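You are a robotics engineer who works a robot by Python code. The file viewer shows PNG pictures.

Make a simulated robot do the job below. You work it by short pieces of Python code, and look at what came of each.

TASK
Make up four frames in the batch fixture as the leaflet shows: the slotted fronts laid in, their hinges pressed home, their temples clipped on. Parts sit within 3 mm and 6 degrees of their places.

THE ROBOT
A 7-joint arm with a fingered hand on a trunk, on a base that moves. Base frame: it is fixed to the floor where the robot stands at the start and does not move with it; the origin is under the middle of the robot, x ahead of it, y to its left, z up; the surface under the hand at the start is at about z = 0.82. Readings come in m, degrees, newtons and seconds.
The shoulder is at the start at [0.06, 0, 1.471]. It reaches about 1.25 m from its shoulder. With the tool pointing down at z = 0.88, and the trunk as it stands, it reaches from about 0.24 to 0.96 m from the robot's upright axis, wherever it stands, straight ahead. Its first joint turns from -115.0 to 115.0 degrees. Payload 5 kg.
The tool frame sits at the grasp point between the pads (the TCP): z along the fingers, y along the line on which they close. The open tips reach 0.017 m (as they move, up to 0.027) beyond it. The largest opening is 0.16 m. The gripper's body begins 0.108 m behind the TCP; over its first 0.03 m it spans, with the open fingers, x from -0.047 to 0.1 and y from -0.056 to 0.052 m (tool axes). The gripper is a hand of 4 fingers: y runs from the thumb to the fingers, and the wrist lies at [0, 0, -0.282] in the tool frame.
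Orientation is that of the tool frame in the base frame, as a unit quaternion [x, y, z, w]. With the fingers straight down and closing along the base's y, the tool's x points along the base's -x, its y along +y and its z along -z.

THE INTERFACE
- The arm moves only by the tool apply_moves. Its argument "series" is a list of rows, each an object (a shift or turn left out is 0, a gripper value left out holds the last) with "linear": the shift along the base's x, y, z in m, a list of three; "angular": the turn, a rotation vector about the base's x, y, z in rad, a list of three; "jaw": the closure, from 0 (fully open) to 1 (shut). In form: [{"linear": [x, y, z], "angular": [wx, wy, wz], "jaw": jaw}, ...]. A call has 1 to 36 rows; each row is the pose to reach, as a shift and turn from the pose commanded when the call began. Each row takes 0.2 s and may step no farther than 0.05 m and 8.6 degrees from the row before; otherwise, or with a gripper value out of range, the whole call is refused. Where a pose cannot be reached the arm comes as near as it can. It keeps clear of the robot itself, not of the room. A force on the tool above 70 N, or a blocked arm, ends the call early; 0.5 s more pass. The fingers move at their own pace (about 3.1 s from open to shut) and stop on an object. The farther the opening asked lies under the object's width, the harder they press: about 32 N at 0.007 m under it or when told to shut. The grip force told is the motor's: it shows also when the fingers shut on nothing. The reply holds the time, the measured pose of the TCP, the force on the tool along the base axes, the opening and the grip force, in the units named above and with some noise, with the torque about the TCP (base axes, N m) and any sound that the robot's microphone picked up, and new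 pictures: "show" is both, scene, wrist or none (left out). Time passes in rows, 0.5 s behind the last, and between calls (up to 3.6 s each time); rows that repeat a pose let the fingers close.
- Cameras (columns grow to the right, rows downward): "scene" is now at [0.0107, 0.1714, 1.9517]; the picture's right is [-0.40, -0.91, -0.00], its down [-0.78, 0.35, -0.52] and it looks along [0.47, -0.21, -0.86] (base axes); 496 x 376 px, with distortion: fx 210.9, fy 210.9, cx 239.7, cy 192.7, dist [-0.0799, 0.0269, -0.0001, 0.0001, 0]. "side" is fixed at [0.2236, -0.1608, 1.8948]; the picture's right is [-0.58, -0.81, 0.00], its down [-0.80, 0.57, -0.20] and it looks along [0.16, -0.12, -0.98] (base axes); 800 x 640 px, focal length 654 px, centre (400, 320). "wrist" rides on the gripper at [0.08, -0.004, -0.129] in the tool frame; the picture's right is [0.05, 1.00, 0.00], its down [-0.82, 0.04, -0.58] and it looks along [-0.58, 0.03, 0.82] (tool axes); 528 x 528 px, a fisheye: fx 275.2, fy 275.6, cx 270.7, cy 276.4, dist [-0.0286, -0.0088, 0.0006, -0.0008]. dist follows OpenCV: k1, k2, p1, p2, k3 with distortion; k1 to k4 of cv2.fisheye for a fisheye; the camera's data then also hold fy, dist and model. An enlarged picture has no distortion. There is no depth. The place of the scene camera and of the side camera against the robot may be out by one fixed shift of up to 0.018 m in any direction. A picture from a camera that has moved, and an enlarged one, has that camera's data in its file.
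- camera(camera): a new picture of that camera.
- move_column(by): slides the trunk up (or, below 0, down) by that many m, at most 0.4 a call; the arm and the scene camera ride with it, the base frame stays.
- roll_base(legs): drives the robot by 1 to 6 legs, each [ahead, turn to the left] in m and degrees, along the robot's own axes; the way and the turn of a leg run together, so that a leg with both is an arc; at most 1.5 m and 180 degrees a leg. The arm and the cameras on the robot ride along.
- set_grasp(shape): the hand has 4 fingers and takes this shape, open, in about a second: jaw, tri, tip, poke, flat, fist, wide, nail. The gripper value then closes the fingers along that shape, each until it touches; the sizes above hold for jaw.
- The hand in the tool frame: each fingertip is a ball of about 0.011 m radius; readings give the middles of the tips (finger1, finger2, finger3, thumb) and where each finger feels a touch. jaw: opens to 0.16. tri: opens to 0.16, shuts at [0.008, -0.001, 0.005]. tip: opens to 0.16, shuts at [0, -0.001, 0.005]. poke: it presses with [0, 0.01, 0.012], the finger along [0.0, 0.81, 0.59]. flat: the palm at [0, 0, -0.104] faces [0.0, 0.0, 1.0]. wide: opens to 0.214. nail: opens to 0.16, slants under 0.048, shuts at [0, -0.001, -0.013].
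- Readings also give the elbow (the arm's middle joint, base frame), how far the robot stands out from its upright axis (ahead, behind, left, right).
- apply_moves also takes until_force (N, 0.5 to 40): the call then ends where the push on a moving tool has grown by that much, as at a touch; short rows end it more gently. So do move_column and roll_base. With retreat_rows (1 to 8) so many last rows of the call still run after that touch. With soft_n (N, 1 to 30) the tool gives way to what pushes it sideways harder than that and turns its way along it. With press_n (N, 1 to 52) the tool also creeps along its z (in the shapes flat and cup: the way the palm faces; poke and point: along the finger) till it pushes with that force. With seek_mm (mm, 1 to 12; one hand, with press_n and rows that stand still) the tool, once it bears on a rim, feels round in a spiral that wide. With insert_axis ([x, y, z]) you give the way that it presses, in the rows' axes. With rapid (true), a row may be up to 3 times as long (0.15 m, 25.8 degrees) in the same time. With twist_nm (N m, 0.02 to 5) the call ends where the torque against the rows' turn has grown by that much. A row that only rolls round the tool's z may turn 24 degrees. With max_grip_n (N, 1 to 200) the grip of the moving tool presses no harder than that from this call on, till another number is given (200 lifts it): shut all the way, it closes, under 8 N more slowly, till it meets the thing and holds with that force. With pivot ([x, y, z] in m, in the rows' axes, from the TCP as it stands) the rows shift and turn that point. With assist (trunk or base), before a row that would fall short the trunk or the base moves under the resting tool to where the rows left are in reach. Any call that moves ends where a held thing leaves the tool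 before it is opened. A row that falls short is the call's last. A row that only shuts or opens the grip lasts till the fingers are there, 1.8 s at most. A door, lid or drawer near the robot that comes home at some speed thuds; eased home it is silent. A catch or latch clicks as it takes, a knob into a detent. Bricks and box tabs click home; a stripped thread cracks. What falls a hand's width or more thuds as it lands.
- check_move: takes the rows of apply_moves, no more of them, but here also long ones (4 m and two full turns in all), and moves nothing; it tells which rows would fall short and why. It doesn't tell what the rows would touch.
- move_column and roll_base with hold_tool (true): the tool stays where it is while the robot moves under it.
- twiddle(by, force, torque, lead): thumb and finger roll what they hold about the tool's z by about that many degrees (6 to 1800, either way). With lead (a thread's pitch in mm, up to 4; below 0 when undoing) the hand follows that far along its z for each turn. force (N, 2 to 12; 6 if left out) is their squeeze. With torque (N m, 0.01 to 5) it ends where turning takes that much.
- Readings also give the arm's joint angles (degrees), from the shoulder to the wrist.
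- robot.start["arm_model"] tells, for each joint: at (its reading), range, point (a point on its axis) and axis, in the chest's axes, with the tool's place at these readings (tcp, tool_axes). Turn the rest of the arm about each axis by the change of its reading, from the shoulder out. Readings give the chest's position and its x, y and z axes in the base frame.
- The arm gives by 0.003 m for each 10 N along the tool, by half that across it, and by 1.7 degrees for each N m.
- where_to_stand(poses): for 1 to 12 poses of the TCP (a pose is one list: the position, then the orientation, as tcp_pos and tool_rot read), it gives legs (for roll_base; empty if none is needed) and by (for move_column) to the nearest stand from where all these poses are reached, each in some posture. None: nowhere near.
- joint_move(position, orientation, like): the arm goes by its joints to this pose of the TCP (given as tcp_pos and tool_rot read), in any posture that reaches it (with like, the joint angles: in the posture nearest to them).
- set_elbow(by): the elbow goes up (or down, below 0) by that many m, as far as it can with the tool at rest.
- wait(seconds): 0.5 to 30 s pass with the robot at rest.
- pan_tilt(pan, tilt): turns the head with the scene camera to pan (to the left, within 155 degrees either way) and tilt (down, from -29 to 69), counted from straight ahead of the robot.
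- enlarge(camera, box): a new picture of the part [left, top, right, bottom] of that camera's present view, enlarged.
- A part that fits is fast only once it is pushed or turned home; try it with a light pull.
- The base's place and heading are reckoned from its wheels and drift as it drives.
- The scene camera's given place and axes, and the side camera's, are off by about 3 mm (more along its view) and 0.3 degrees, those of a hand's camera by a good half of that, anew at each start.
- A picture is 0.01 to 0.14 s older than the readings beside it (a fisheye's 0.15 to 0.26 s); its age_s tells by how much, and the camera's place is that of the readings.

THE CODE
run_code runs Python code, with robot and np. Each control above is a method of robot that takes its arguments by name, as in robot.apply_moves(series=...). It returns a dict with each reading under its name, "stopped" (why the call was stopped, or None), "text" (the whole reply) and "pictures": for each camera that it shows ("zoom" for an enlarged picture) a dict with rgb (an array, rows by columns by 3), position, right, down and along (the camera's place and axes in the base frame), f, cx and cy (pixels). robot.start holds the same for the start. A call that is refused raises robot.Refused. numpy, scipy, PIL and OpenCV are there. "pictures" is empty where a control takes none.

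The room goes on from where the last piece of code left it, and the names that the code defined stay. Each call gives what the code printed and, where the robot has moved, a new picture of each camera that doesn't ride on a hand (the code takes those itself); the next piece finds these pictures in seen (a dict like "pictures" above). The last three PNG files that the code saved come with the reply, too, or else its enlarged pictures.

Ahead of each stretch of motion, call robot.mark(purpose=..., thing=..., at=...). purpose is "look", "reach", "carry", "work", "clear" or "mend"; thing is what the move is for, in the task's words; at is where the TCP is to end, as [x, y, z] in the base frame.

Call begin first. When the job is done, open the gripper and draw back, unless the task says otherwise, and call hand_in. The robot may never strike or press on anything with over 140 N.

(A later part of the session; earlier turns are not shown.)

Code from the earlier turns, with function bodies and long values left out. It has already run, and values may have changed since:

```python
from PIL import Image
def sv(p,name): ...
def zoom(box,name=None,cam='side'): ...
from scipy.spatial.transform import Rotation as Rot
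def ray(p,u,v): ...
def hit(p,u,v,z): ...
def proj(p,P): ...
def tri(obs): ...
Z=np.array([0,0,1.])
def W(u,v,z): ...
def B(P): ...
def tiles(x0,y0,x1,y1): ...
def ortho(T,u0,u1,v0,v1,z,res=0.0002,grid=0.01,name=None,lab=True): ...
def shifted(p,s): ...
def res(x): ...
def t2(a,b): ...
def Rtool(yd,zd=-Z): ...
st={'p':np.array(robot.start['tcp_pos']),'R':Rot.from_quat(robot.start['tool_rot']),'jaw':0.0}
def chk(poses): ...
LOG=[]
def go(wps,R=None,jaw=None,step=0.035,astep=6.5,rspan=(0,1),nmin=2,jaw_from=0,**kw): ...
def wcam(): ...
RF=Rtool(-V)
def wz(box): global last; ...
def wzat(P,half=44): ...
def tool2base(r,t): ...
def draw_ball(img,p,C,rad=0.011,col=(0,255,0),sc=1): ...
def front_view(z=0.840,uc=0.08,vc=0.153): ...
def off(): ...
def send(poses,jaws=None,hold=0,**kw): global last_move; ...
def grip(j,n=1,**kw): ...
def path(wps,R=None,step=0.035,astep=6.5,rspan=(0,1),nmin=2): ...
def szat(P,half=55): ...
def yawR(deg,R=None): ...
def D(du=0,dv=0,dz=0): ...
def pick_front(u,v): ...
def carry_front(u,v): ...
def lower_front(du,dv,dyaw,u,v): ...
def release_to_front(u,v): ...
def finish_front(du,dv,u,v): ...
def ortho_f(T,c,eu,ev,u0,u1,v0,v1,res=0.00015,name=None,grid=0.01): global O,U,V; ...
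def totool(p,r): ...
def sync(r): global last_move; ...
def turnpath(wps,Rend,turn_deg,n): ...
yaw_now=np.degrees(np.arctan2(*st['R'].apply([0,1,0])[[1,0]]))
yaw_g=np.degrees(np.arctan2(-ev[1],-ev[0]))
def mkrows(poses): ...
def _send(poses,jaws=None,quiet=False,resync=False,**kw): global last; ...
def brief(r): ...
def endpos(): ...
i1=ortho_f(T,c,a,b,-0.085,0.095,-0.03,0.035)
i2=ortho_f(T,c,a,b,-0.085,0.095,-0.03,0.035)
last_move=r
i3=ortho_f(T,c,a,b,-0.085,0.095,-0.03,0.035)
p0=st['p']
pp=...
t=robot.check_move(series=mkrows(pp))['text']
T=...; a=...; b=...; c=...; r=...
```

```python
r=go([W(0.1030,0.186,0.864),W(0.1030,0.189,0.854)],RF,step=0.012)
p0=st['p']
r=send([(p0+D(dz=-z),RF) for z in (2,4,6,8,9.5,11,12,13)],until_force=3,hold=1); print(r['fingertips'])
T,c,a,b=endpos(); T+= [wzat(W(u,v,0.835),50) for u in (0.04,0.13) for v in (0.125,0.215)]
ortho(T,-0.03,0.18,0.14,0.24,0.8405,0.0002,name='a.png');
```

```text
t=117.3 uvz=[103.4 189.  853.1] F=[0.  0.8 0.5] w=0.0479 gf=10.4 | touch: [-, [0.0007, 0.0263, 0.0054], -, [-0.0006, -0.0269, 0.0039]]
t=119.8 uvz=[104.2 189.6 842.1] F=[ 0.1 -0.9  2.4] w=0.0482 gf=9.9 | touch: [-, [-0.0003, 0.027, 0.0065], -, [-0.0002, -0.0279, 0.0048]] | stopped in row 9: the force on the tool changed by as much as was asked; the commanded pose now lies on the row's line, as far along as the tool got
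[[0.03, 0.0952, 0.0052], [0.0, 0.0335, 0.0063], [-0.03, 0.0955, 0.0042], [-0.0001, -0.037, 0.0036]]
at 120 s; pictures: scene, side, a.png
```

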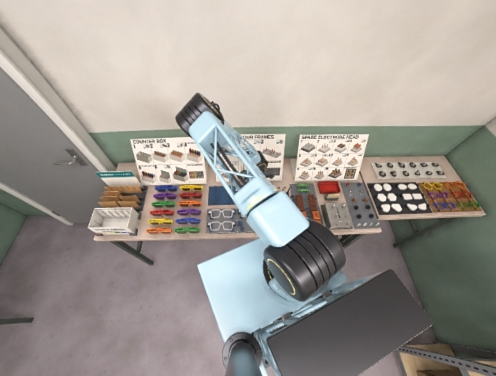

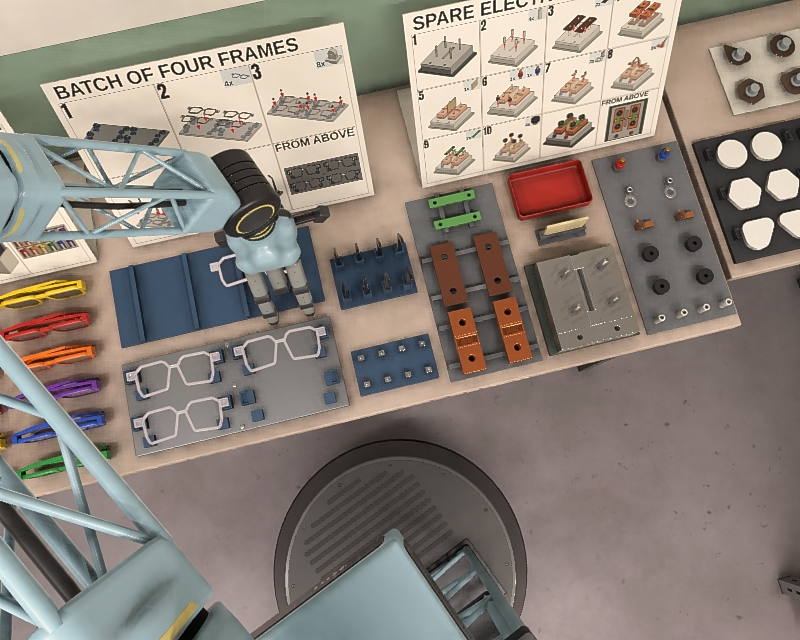

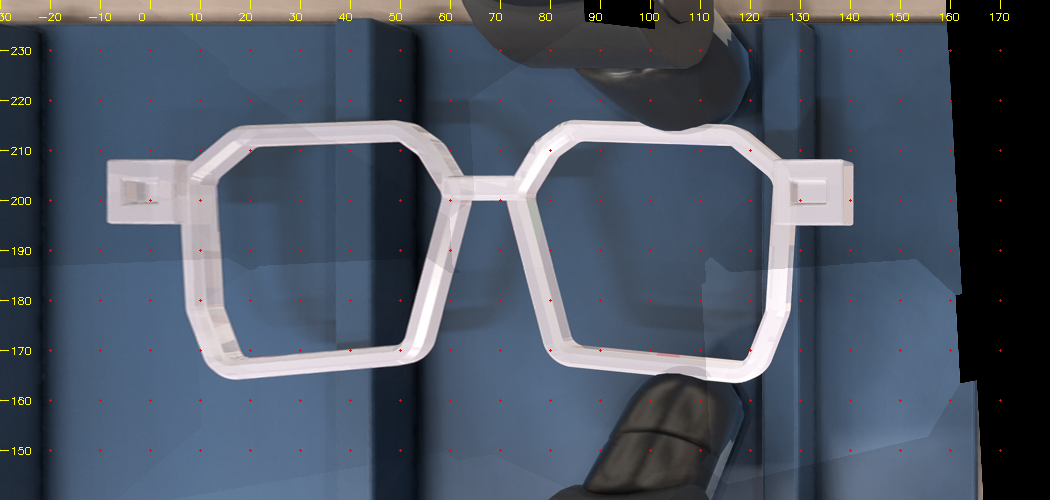

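```python
def free(r): return 'touch' not in r or all(t is None or isinstance(t,str) for t in r['touch'])
r=grip(0.62,1); print(r.get('touch'))
if free(r):
    c=B(st['p'])
    r=go([W(c[0],c[1],0.868),W(0.08,0.193,0.876),W(0.0645,0.1954,0.868)],RF,jaw=0.775,jaw_from=0.45,step=0.015,hold=3)
    Te=front_view(0.84,0.0645,0.2017); ortho(Te,-0.03,0.15,0.15,0.23,0.8395,0.00015,name='a.png'); print(B(Te[0]['position']))
```

```text
t=121.3 uvz=[103.9 191.5 843.1] F=[0.5 3.3 0.9] w=0.0631 gf=0.1 | mean force: [0.98, -0.57, 0.84] | touch: [[0.0246, 0.1259, -0.002], [-0.0005, 0.0433, 0.0191], -, -]
[[0.0246, 0.1259, -0.002], [-0.0005, 0.0433, 0.0191], None, None]
at 121 s; pictures: scene, side
```

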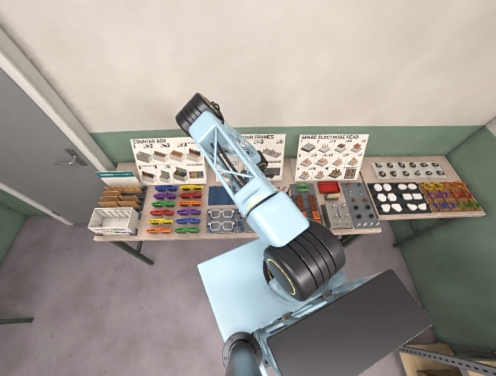

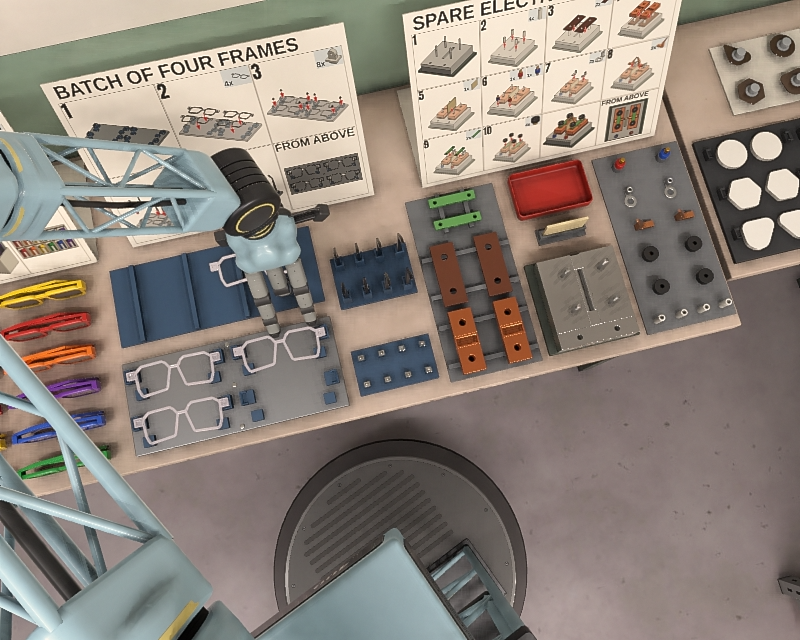

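```python
c=B(st['p'])
r=go([W(c[0],c[1],0.862)],RF,step=0.008,until_force=6)
if free(r) and not r['stopped']:
    r=go([W(0.095,0.192,0.872),W(0.08,0.193,0.875),W(0.0645,0.1954,0.868)],RF,jaw=0.775,jaw_from=0.3,step=0.015,hold=3)
    Te=front_view(0.84,0.0645,0.2017); ortho(Te,-0.03,0.15,0.15,0.23,0.8395,0.00015,name='a.png'); print(B(Te[0]['position']))
    ss=[szat(W(u,0.04,0.845),60) for u in (0.02,0.14)]
    ortho(ss,-0.01,0.17,0.0,0.08,0.8455,0.00015,name='c.png')
```

```text
t=122.8 uvz=[102.5 190.  862.8] F=[-0.4 -0.3 -0.4] w=0.0610 gf=0.0
t=124.8 uvz=[ 63.8 195.4 868.4] F=[-0.   0.5 -0.5] w=0.0352 gf=0.0 | mean force: [-0.1, 0.05, 0.12]
[0.14457934 0.20072936 0.9964    ]
at 125 s; pictures: scene, side, a.png, c.png
```

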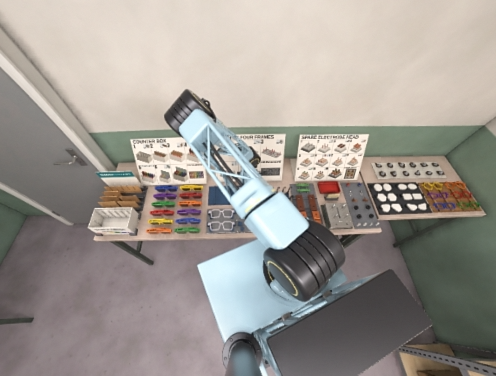

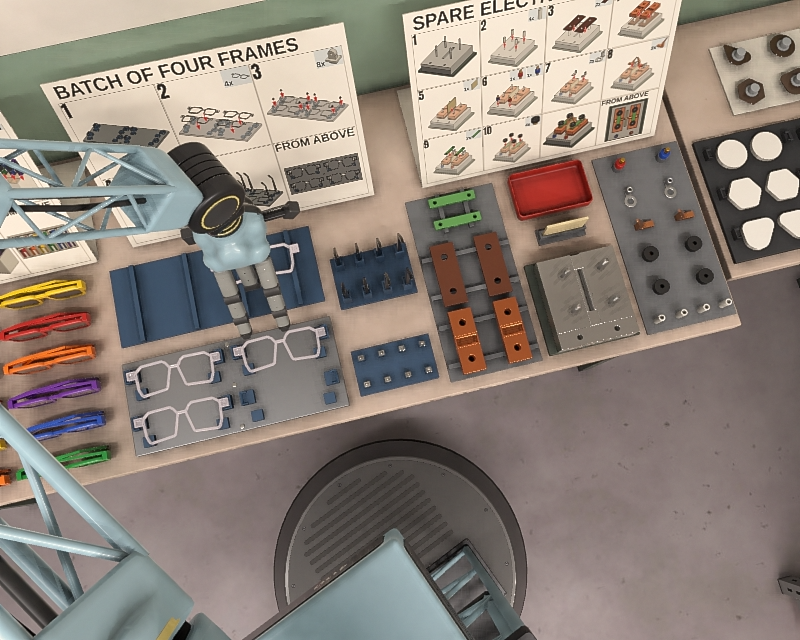

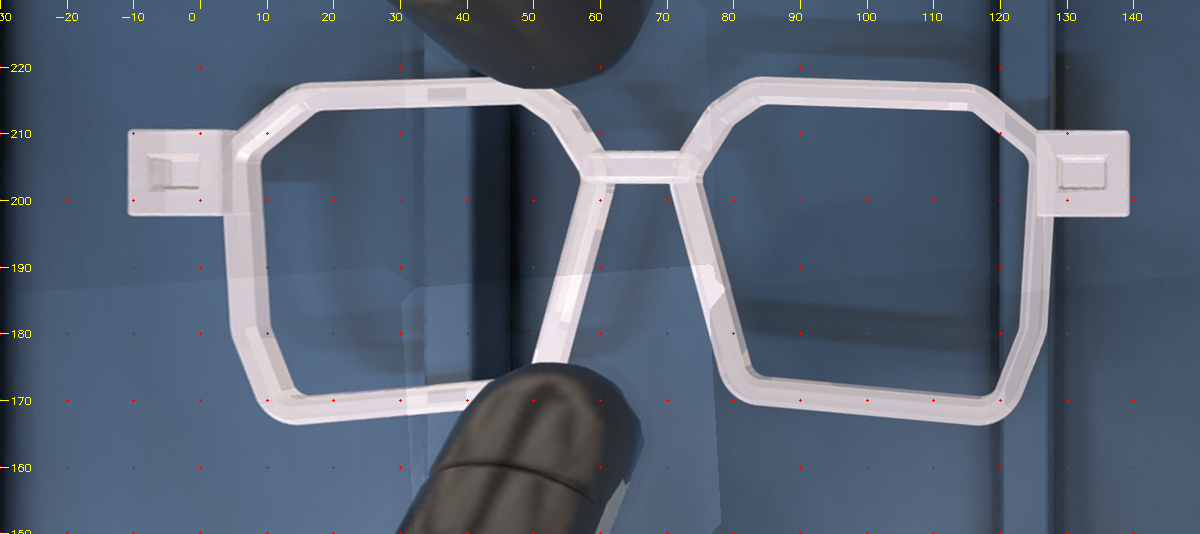

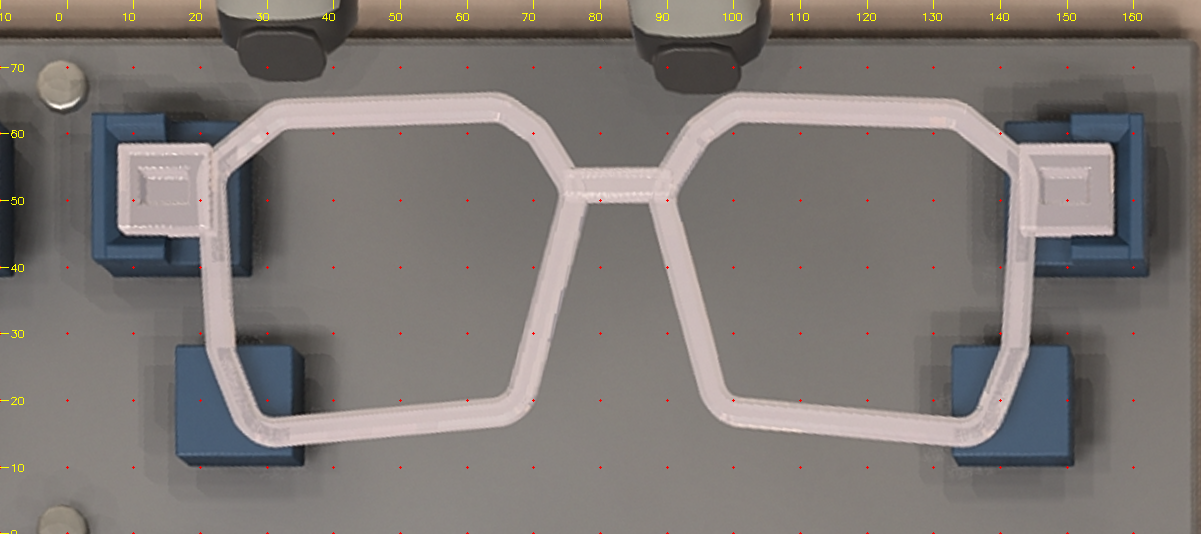

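```python
robot.mark(purpose='reach',thing='front',at=list(W(0.0647,0.197,0.846)))
r=go([W(0.0650,0.1970,0.8455)],step=0.008,until_force=4)
if not r['stopped']:
    r=grip(1.0,1,max_grip_n=4); print(r['fingertips'])
    if r['gripper_force']<2: r=grip(1.0,2); print(r['fingertips'])
    if 0.015<r['gripper_width']<0.024: carry_front(0.0790,-0.0290)
```

```text
t=126.3 uvz=[ 64.9 196.9 845.3] F=[-0.8  0.1  0.3] w=0.0352 gf=0.0
t=127.6 uvz=[ 64.6 197.  845.5] F=[-0.8  0.6 -0.1] w=0.0189 gf=3.6 | mean force: [0.14, -0.1, 0.33] | touch: [-, [0.0009, 0.0166, 0.0072], -, [-0.0001, -0.0129, 0.0069]]
[[0.0303, 0.1208, -0.0102], [-0.0001, 0.0214, 0.0059], [-0.0304, 0.1196, -0.0107], [0.0001, -0.0195, 0.0039]]
t=131.4 uvz=[ 78.3 -28.3 859. ] F=[ 0.4 -1.1 -0.4] w=0.0172 gf=4.5 | mean force: [0.15, 0.2, -0.14] | touch: [-, [0.0, 0.0154, 0.0076], -, [0.0006, -0.0122, 0.0068]]
[-0.561, 0.828, -0.001, 0.0] [[0.0301, 0.1063, -0.0016], [-0.0001, 0.0214, 0.0059], [-0.0298, 0.1062, -0.0014], [0.0001, -0.0195, 0.0039]]
0.8548 [ 0.15708076 -0.02309728  0.9871    ]
at 131 s; pictures: scene, side, a.png, b.png
```

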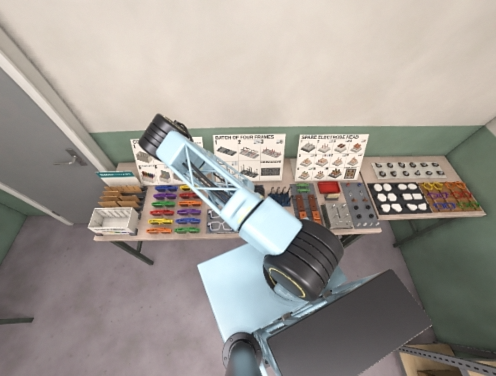

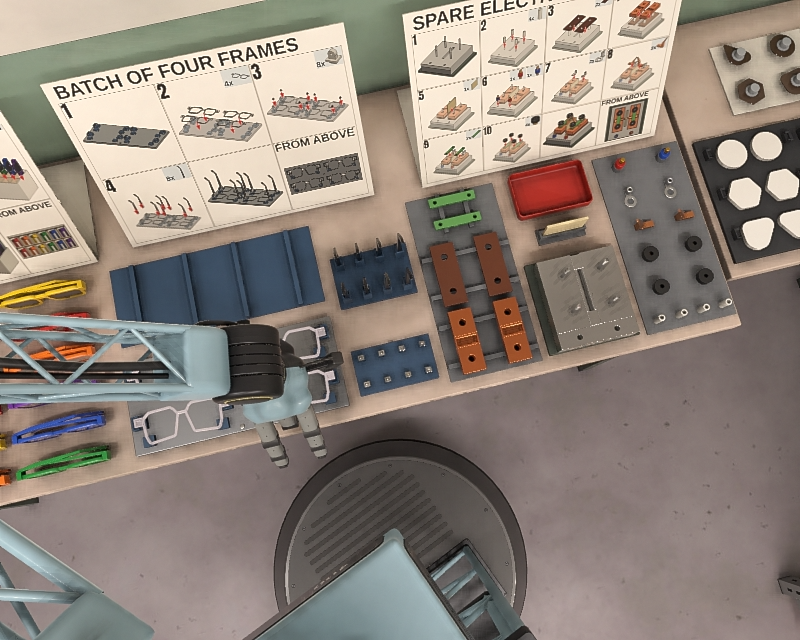

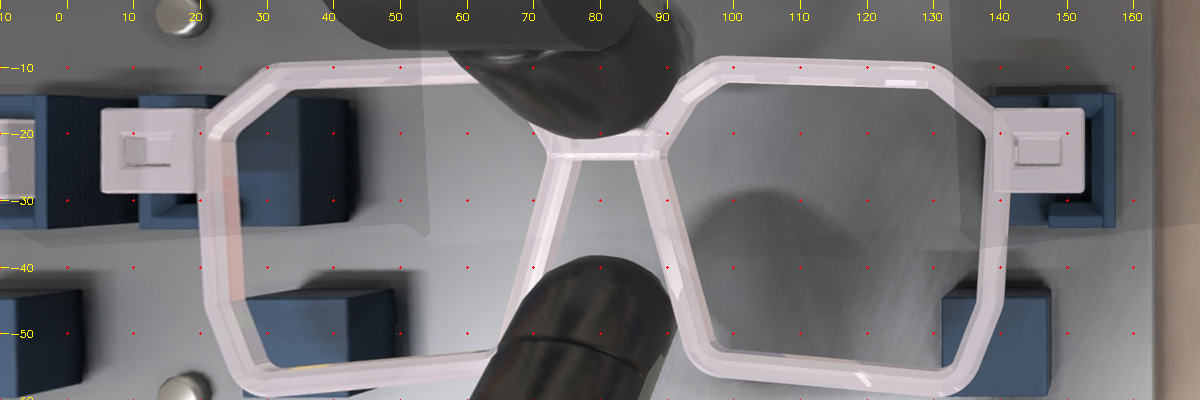

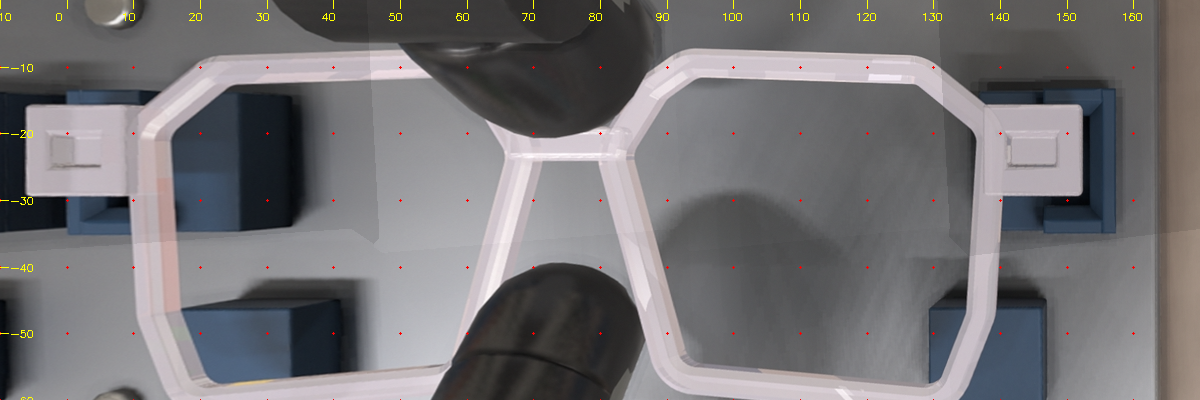

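```python
lower_front(0.3,-1.7,0,0.0790,-0.030)
```

```text
t=133.9 uvz=[ 77.6 -30.  851.3] F=[0.  0.  2.2] w=0.0169 gf=3.7 | touch: [-, [-0.0001, 0.0158, 0.0068], -, [0.0009, -0.0121, 0.0076]] | stopped in row 10: the force on the tool changed by as much as was asked; the commanded pose now lies on the row's line, as far along as the tool got
[[0.0301, 0.1063, -0.0016], [-0.0001, 0.0214, 0.0059], [-0.0298, 0.1062, -0.0014], [0.0001, -0.0195, 0.0039]]
at 134 s; pictures: scene, side, a.png, b.png
```

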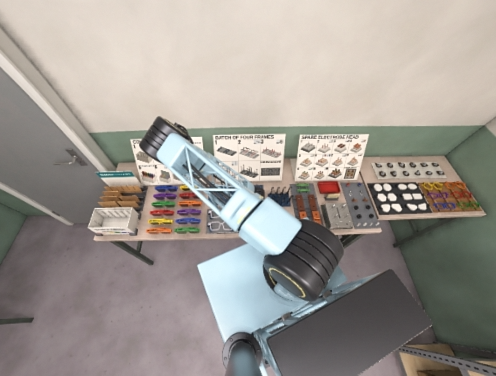

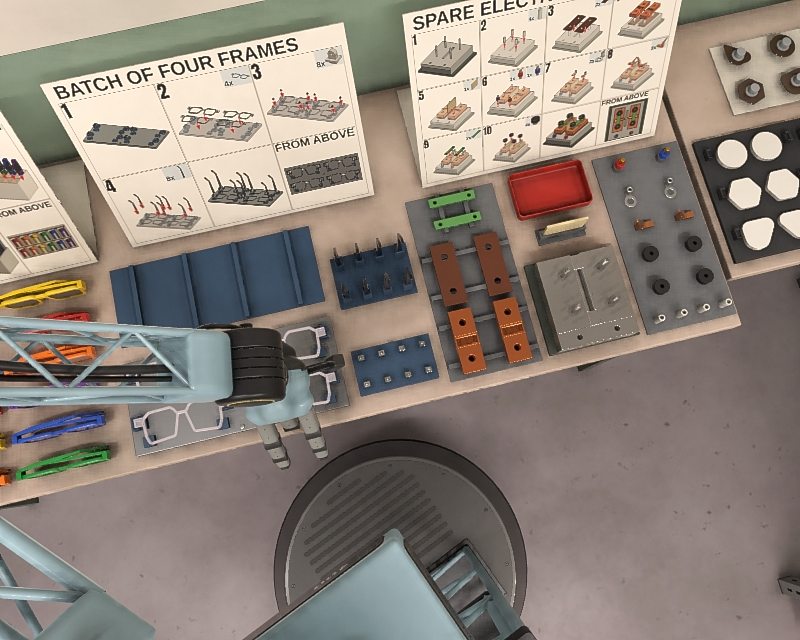

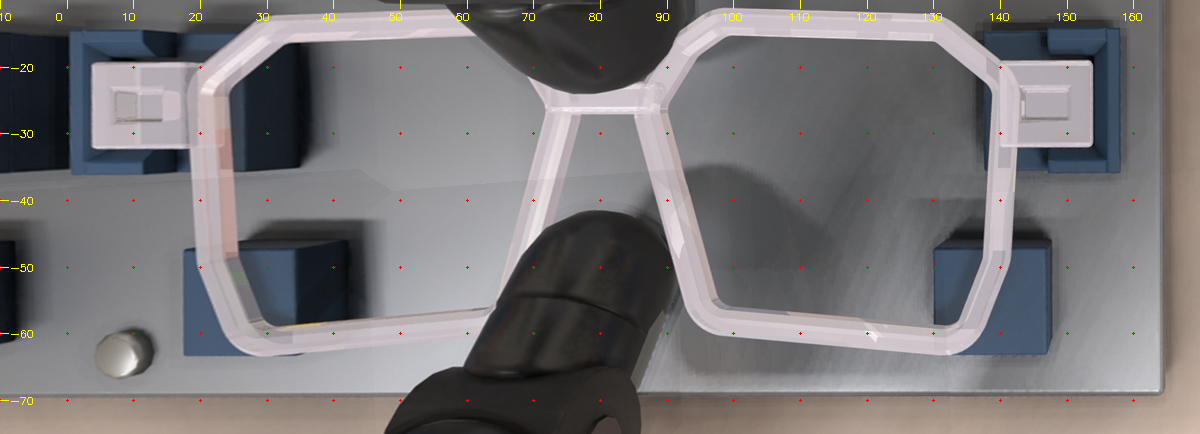

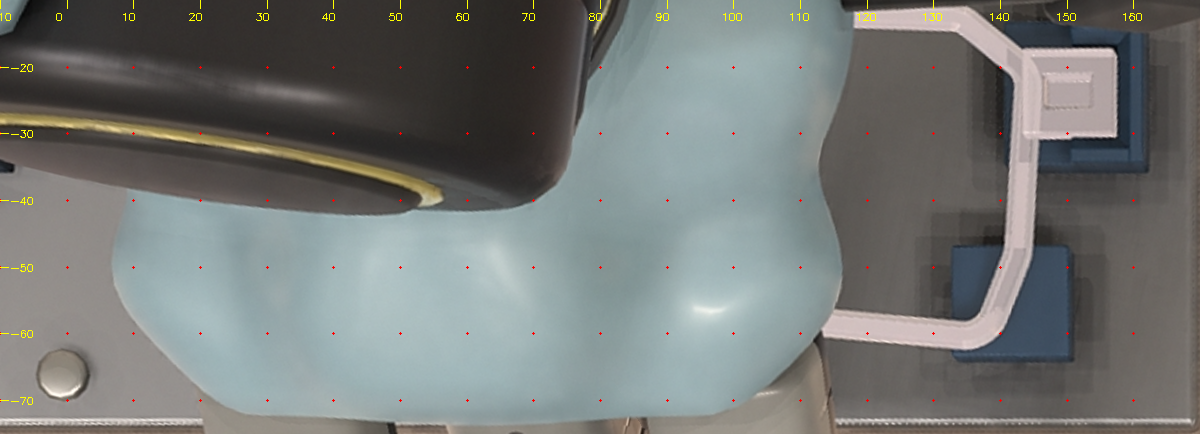

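```python
c=B(st['p'])
robot.mark(purpose='clear',thing='front',at=list(W(c[0],c[1],0.875)))
r=grip(0.79,1)
if free(r):
    r=go([W(c[0],c[1],0.866)],RF,step=0.008,until_force=4)
    if free(r) and not r['stopped']:
        robot.mark(purpose='reach',thing='hinge',at=list(W(0.201,-0.047,0.852)))
        r=go([W(0.10,-0.033,0.882),W(0.18,-0.046,0.885),W(0.201,-0.047,0.872)],RF,jaw=0.925,jaw_from=0.1,step=0.025,hold=3); print(r['fingertips'])
        TH=[wzat(W(u,v,0.835),44) for u in (0.201,0.255,0.30) for v in (-0.046,-0.003)]
        ortho(TH,0.185,0.32,-0.065,0.015,0.8345,0.00012,name='a.png'); sv(wzat(W(0.201,-0.047,0.835),25),'b.png'); print(B(TH[0]['position']))
        ss=[szat(W(u,v,0.845),66) for u in (-0.13,0.0,0.12) for v in (-0.03,0.05)]
        ortho(ss,-0.18,0.18,-0.08,0.08,0.8455,0.0003,name='c.png')
```

```text
t=135.2 uvz=[ 77.7 -30.1 850.9] F=[0.4 0.1 1.1] w=0.0344 gf=0.0 | mean force: [-0.13, 0.01, 0.56]
t=136.4 uvz=[ 77.6 -30.7 865.1] F=[-0.5 -0.4 -0.7] w=0.0344 gf=0.1
t=139.1 uvz=[202.  -46.5 871.5] F=[ 0.1  0.1 -0.3] w=0.0119 gf=0.1 | mean force: [0.1, -0.01, 0.14]
[[0.0301, 0.1241, -0.0141], [-0.0001, 0.016, 0.0058], [-0.0303, 0.1255, -0.0155], [-0.0007, -0.0191, 0.0039]]
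[ 0.28188502 -0.04308368  1.0001    ]
at 139 s; pictures: scene, side, a.png, b.png, c.png
```

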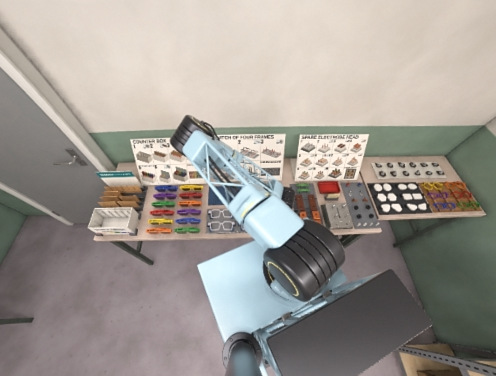

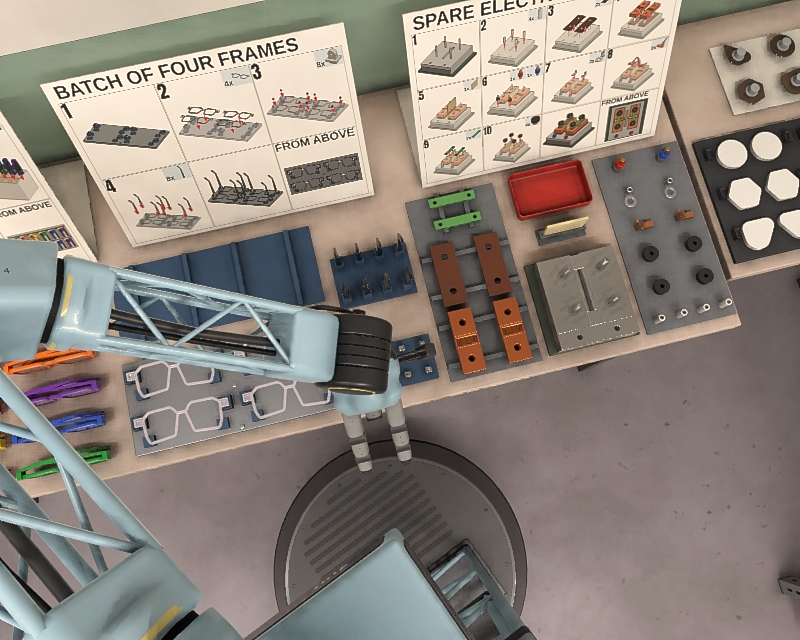

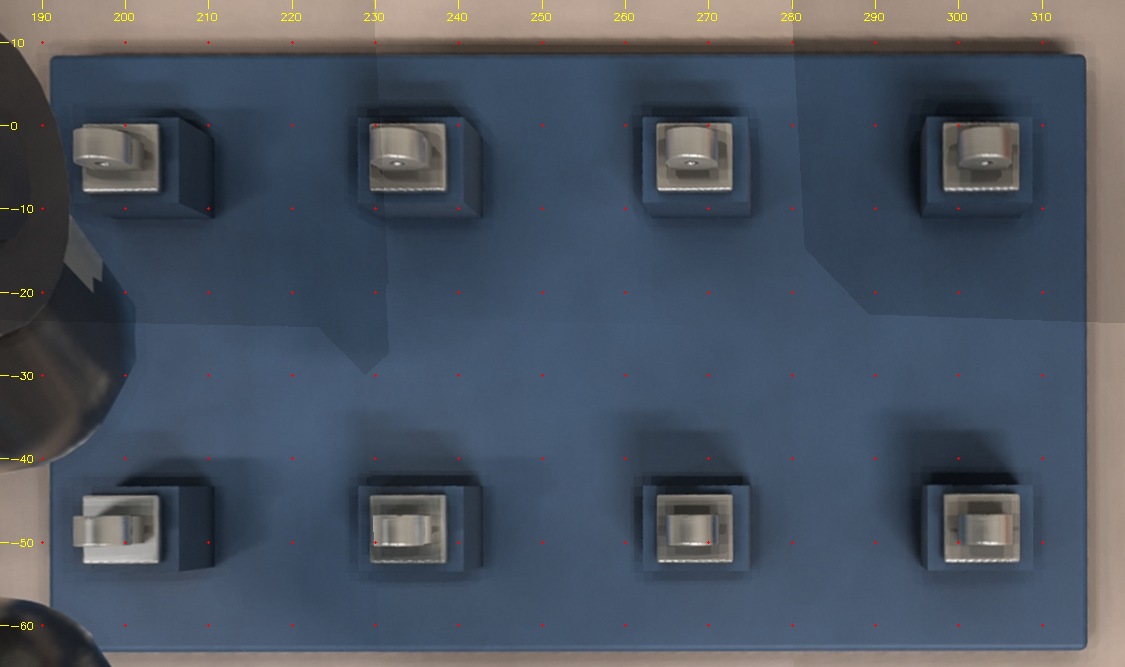

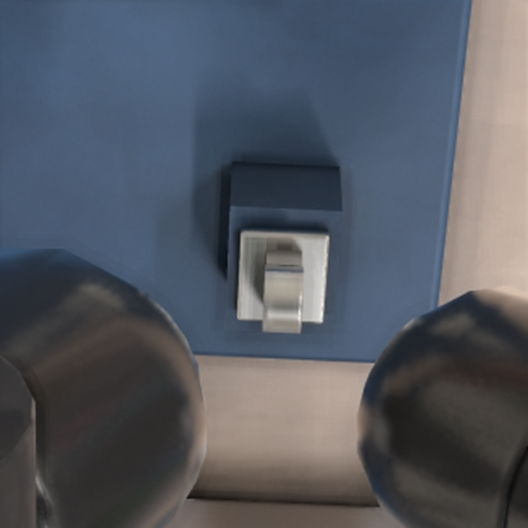

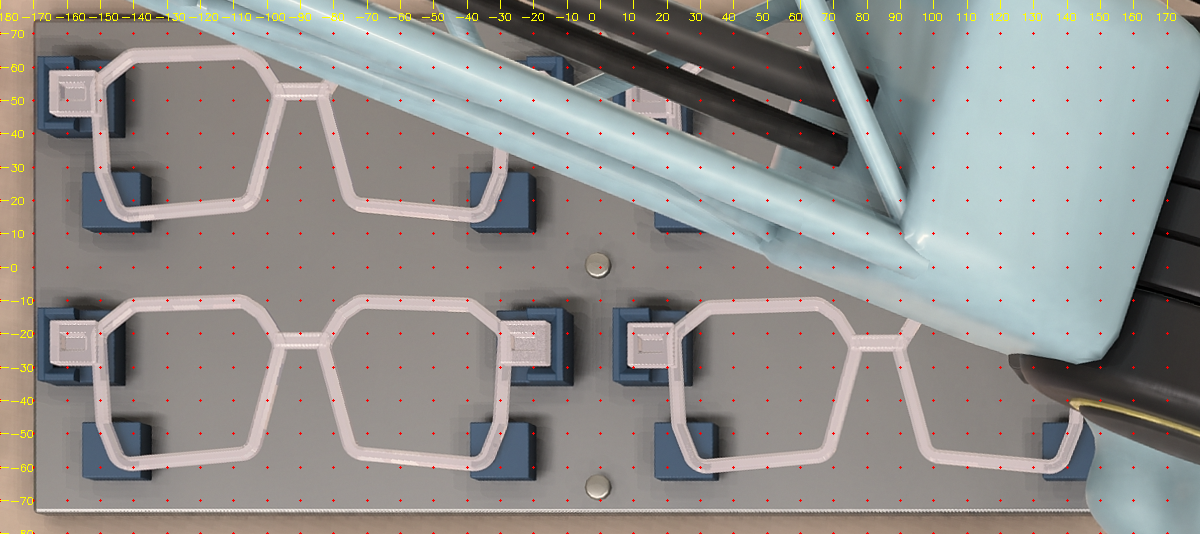

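```python
def meas(): return B(last_move['tcp_pos'])*1000
def hinge_view(u,v,z,name,half=0.012,res=0.00004,T=None):
    T=T or [wzat(W(u,v,z),44)]
    u0=np.floor((u-half)*1000)/1000; v0=np.floor((v-half)*1000)/1000
    return ortho(T,u0,u0+2*half,v0,v0+2*half,z,res,grid=0.002,name=name),T
m=meas(); tgt=np.array([200.6,-48.6,852.0]); d=tgt-m
r=go([st['p']+D(d[0],d[1],-8),st['p']+D(*d)],RF,step=0.006,until_force=3,hold=2); print(r['fingertips'])
a,T=hinge_view(0.2006,-0.0483,0.8372,'a.png'); sv(T[0],'b.png')
```

```text
t=140.9 uvz=[199.6 -51.1 851.9] F=[0.3 0.2 0.5] w=0.0119 gf=0.0 | mean force: [0.28, 0.01, 0.27]
[[0.0301, 0.1241, -0.0141], [-0.0001, 0.016, 0.0058], [-0.0303, 0.1255, -0.0155], [-0.0007, -0.0191, 0.0039]]
at 141 s; pictures: scene, side, a.png, b.png
```

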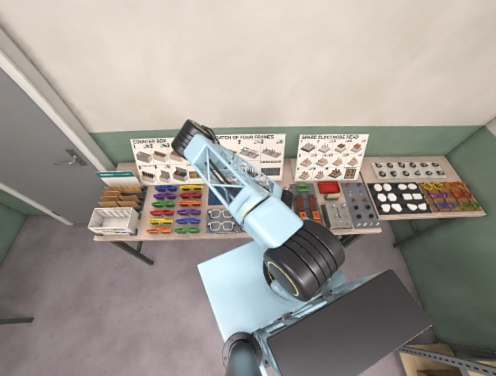

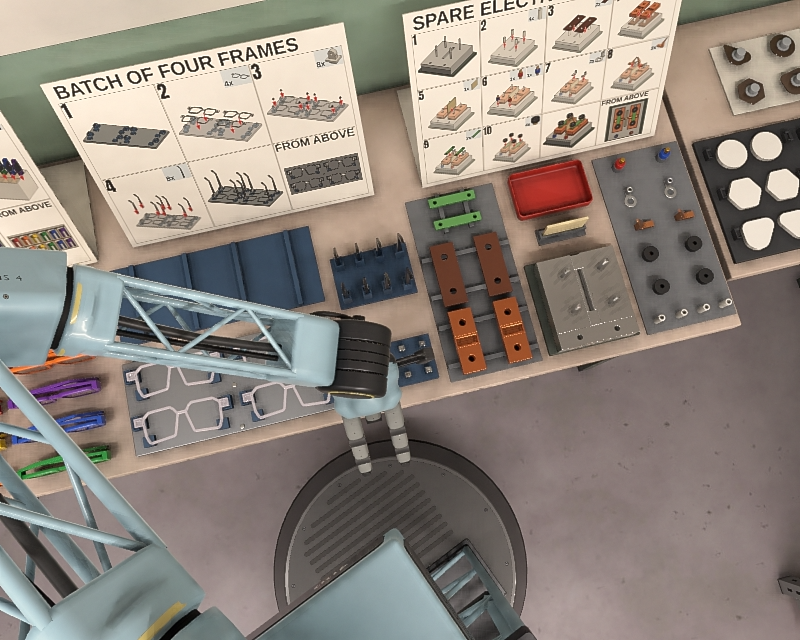

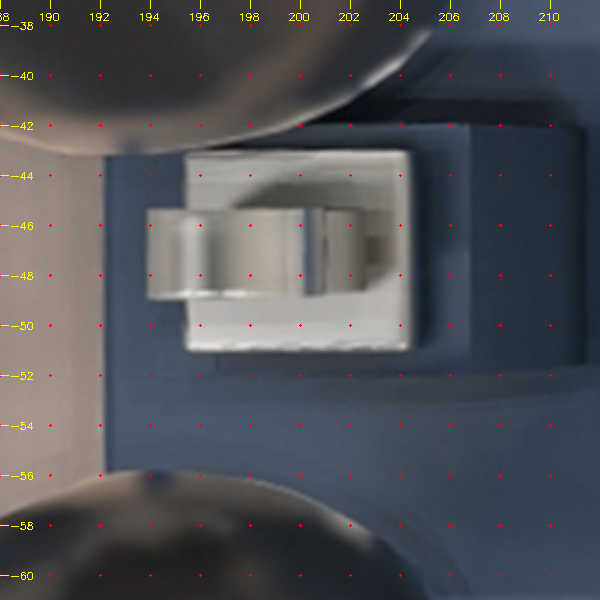

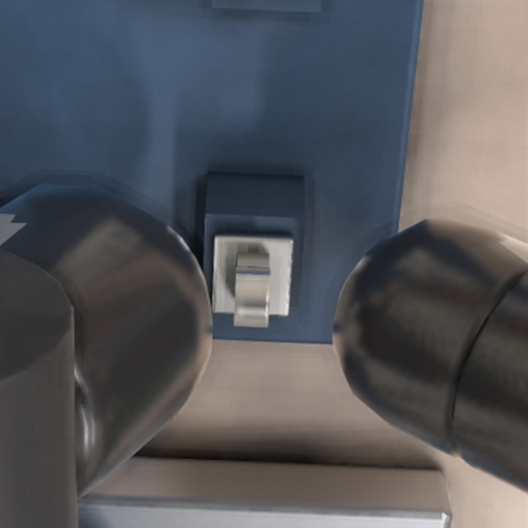

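```python
print(B(st['p'])*1000, last_move['joint angles'], last_move['tool_rot'])
r=go([st['p']+D(0.3,2.0,0)],RF,nmin=2,hold=2); print(r['joint angles'],r['tool_rot'])
a,T=hinge_view(0.2006,-0.0483,0.8372,'a.png')
```

```text
[199.5610614 -49.0503782 852.5      ] [-16.0, 90.7, -36.8, 131.8, -47.8, -53.9, -108.3] [-0.561, 0.828, 0.0, 0.0]
t=141.8 uvz=[201.3 -48.5 852.9] F=[ 0.8  0.2 -0.7] w=0.0119 gf=0.1 | mean force: [0.13, -0.25, 0.25]
[-15.8, 90.7, -36.9, 131.6, -48.1, -53.8, -108.1] [-0.561, 0.828, 0.0, 0.0]
at 142 s; pictures: scene, side, a.png
```

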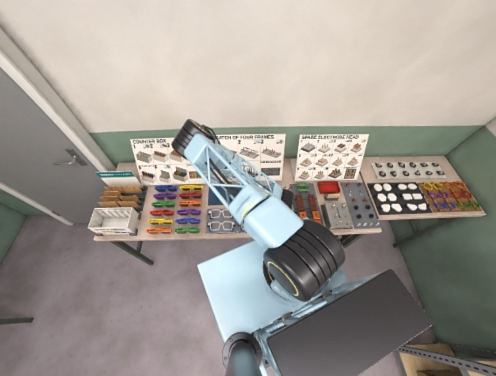

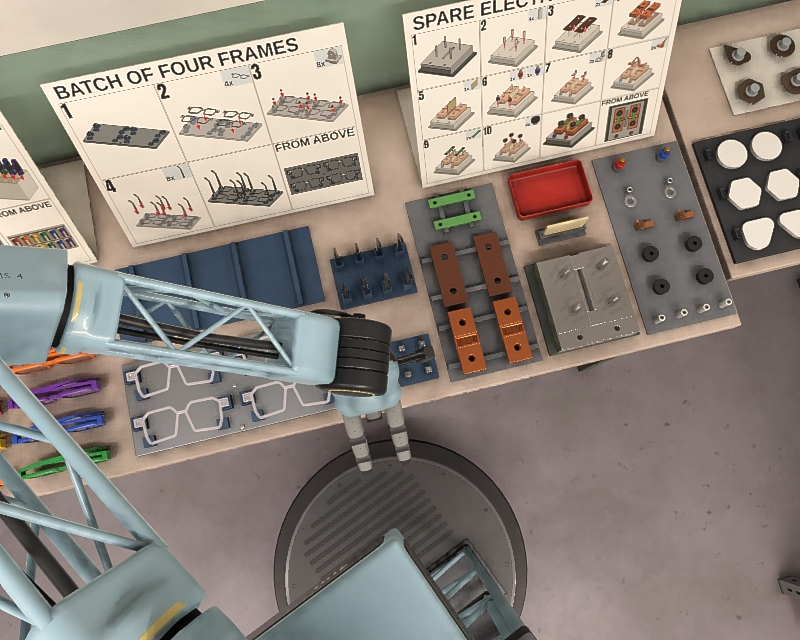

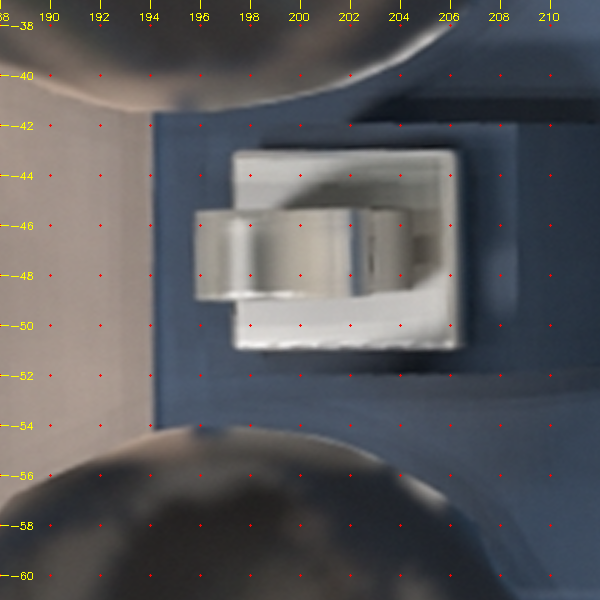

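```python
r=grip(1.0,2,max_grip_n=8); print(r['fingertips'])
a,T=hinge_view(0.2006,-0.0483,0.8372,'a.png'); sv(T[0],'b.png')
```

```text
t=143.1 uvz=[201.1 -48.7 852.9] F=[ 0.5 -0.5 -1.4] w=0.0000 gf=7.9 | mean force: [-0.08, -0.1, -0.08] | touch: [-, [-0.0009, 0.0011, 0.0082], -, [-0.0007, -0.0016, 0.0074]]
[[0.0301, 0.1093, -0.003], [-0.0005, 0.0075, 0.0053], [-0.0298, 0.1159, -0.0079], [-0.0004, -0.0116, 0.0034]]
at 143 s; pictures: scene, side, a.png, b.png
```

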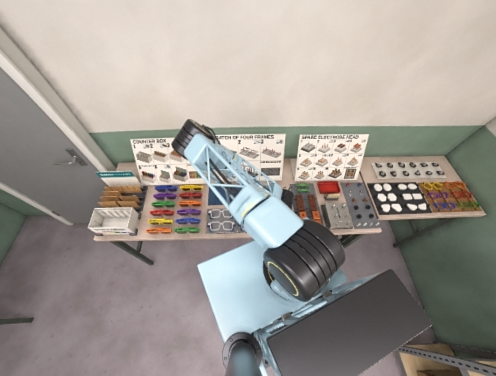

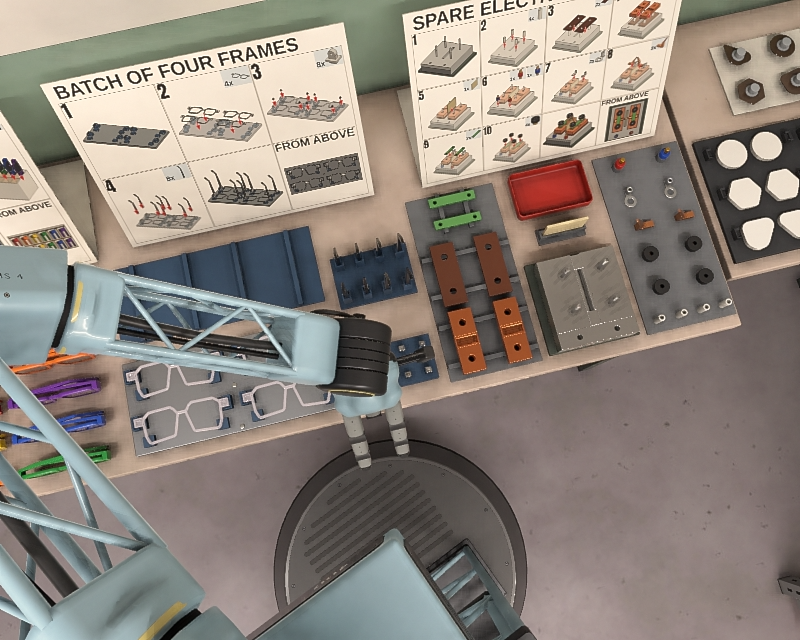

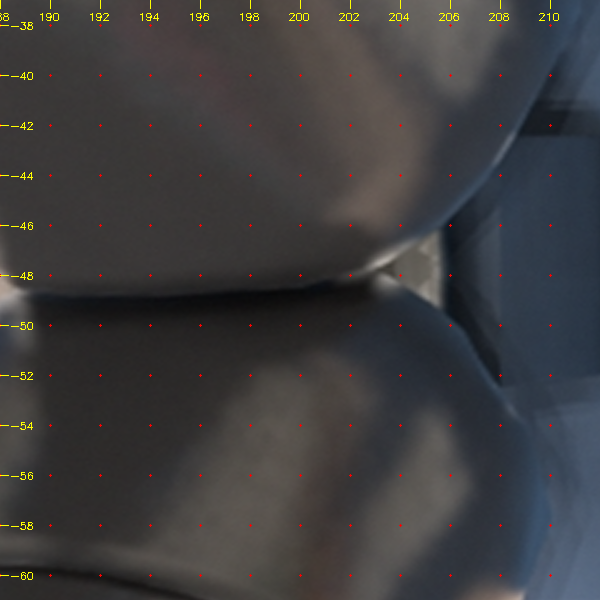

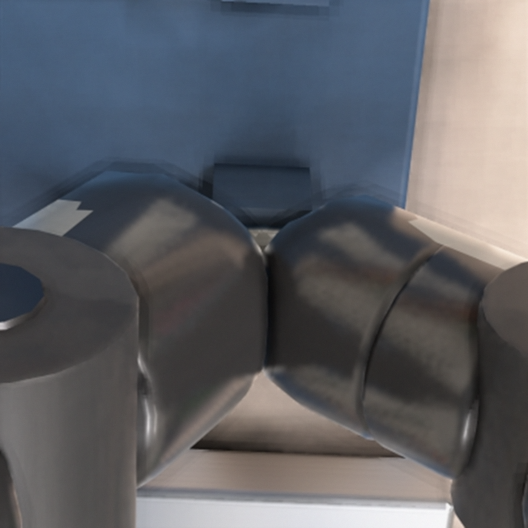

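```python
def held_view(name=None):
    r=last_move; P=tool2base(r,[0,0,0.0157]); T=[wzat(P,44)]; b=B(P)
    return ortho(T,b[0]-0.012,b[0]+0.012,b[1]-0.012,b[1]+0.012,P[2],0.00004,grid=0.002,name=name)
h0=held_view()
robot.mark(purpose='carry',thing='hinge',at=list(W(0.147,-0.025,0.863)))
r=go([st['p']+D(dz=12)],RF,step=0.005,until_force=6)
if not r['stopped'] and not free(r):
    c=B(st['p'])
    r=go([W(c[0]-0.004,c[1],0.880),W(0.16,-0.029,0.884),W(0.1468,-0.0255,0.874)],RF,step=0.015,hold=3); print(r['fingertips'])
    h1=held_view(); Image.fromarray(np.hstack([h0,h1])).save('a.png'); sv(wz([170,130,370,330]),'b.png')
```

```text
t=144.4 uvz=[201.6 -47.5 864.8] F=[-0.4 -0.1 -0.2] w=0.0000 gf=7.8 | touch: [-, [0.0002, 0.0005, 0.0077], -, [-0.0001, -0.0023, 0.008]]
t=147.1 uvz=[148.5 -26.7 874.2] F=[0.9 0.5 0.5] w=0.0000 gf=8.1 | mean force: [-0.07, -0.01, 0.02]
[[0.0302, 0.1032, 0.0024], [-0.0004, 0.0061, 0.0052], [-0.0296, 0.0951, 0.0042], [0.0007, -0.0088, 0.0035]]
at 147 s; pictures: scene, side, a.png, b.png
```

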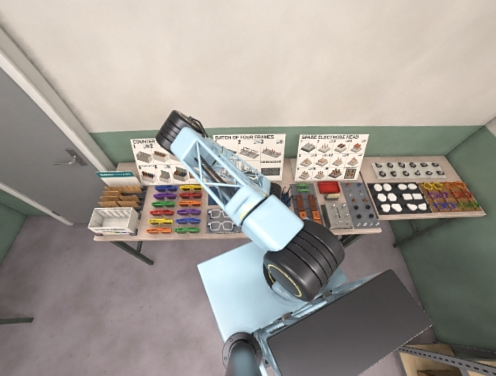

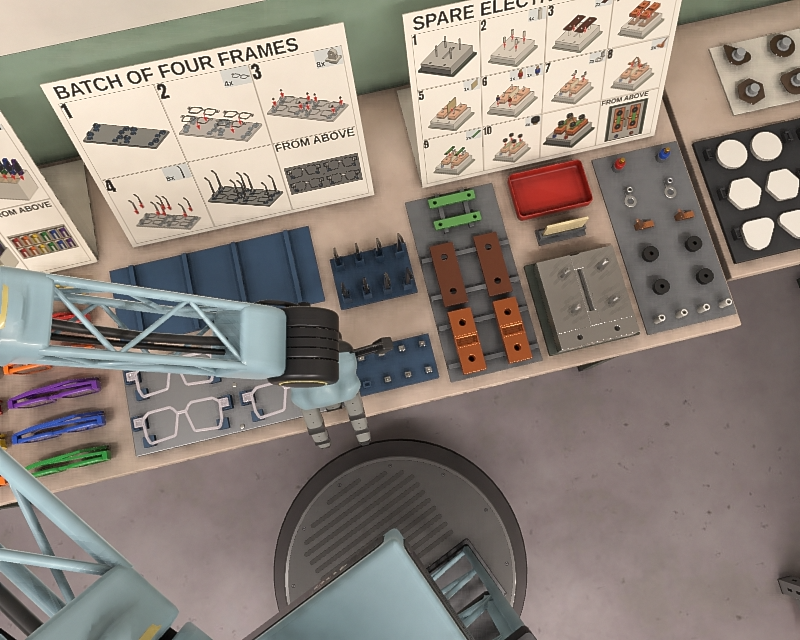

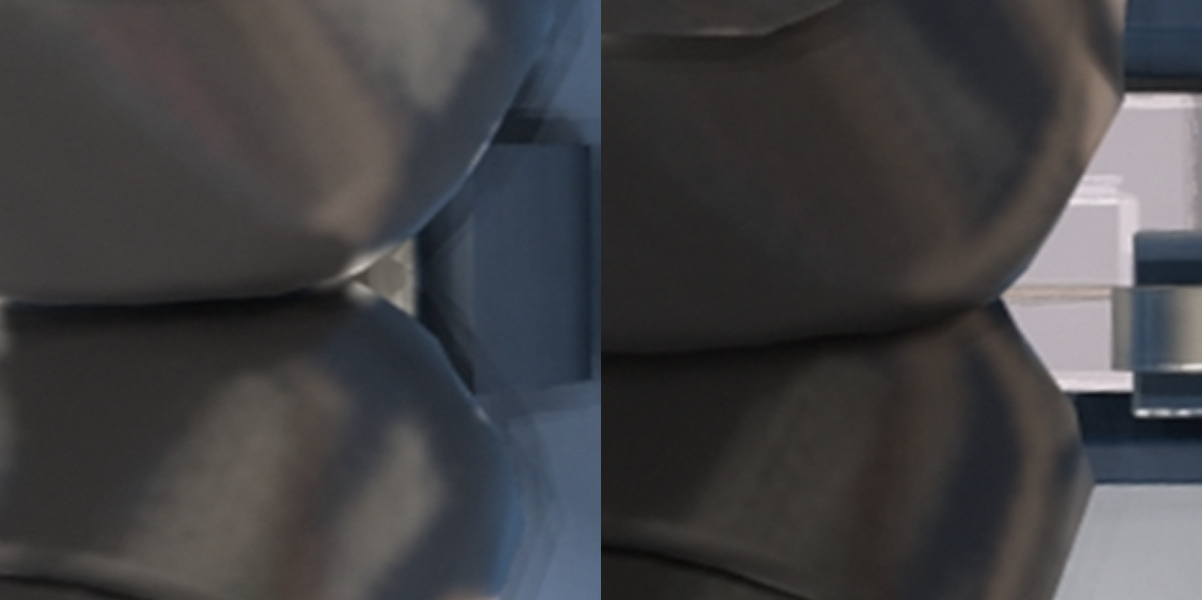

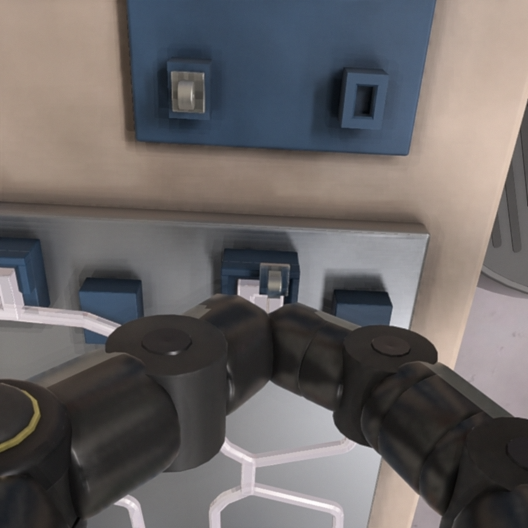

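```python
p=wzat(W(0.155,-0.028,0.848),22); sv(p,'a.png'); print(B(p['position']))
T=[wzat(W(0.155,-0.028,0.848),44)]
ortho(T,0.14,0.17,-0.04,-0.01,0.8445,0.00004,grid=0.002,name='b.png')
c=robot.enlarge(camera='scene',box=[240,205,285,240])['pictures']['zoom']; 
s=szat(W(0.155,-0.028,0.848),40); sv(s,'c.png')
print(LOG[-1])
```

```text
[ 0.22799675 -0.02181155  1.0023    ]
clock: 147.1
tcp_pos: [0.3869, -0.1356, 0.8742]
tool_rot: [-0.561, 0.828, -0.001, 0.0]
ft_force: [0.1, -1.0, 0.5]
mean force: [-0.07, -0.01, 0.02]
moment: [0.02, -0.03, 0.04]
gripper_width: 0.0
gripper_force: 8.1
shape: tip
fingertips: [[0.0302, 0.1032, 0.0024], [-0.0004, 0.0061, 0.0052], [-0.0296, 0.0951, 0.0042], [0.0007, -0.0088, 0.0035]]
joint angles: [-20.2, 84.5, -35.6, 132.0, -51.0, -48.3, -102.2]
elbow: [0.5426, 0.154, 1.483]
joints allow a turn about the tool's z of: [360.0, -90.0]
trunk travel left (down, up): [-0.825, 0.165]
robot x, y, heading: [0.0044, -0.0004, 0.5]
stands out: [0.626, 0.31, 0.35, 0.35]
chest position: [0.0058, 0.0008, 1.4706]
chest axes: [[1.0, 0.0083, -0.0001], [-0.0083, 1.0, -0.0001], [0.0001, 0.0001, 1.0]]
head pan, tilt: [-23.9, 58.9]
at 147 s; pictures: a.png, b.png, c.png
```

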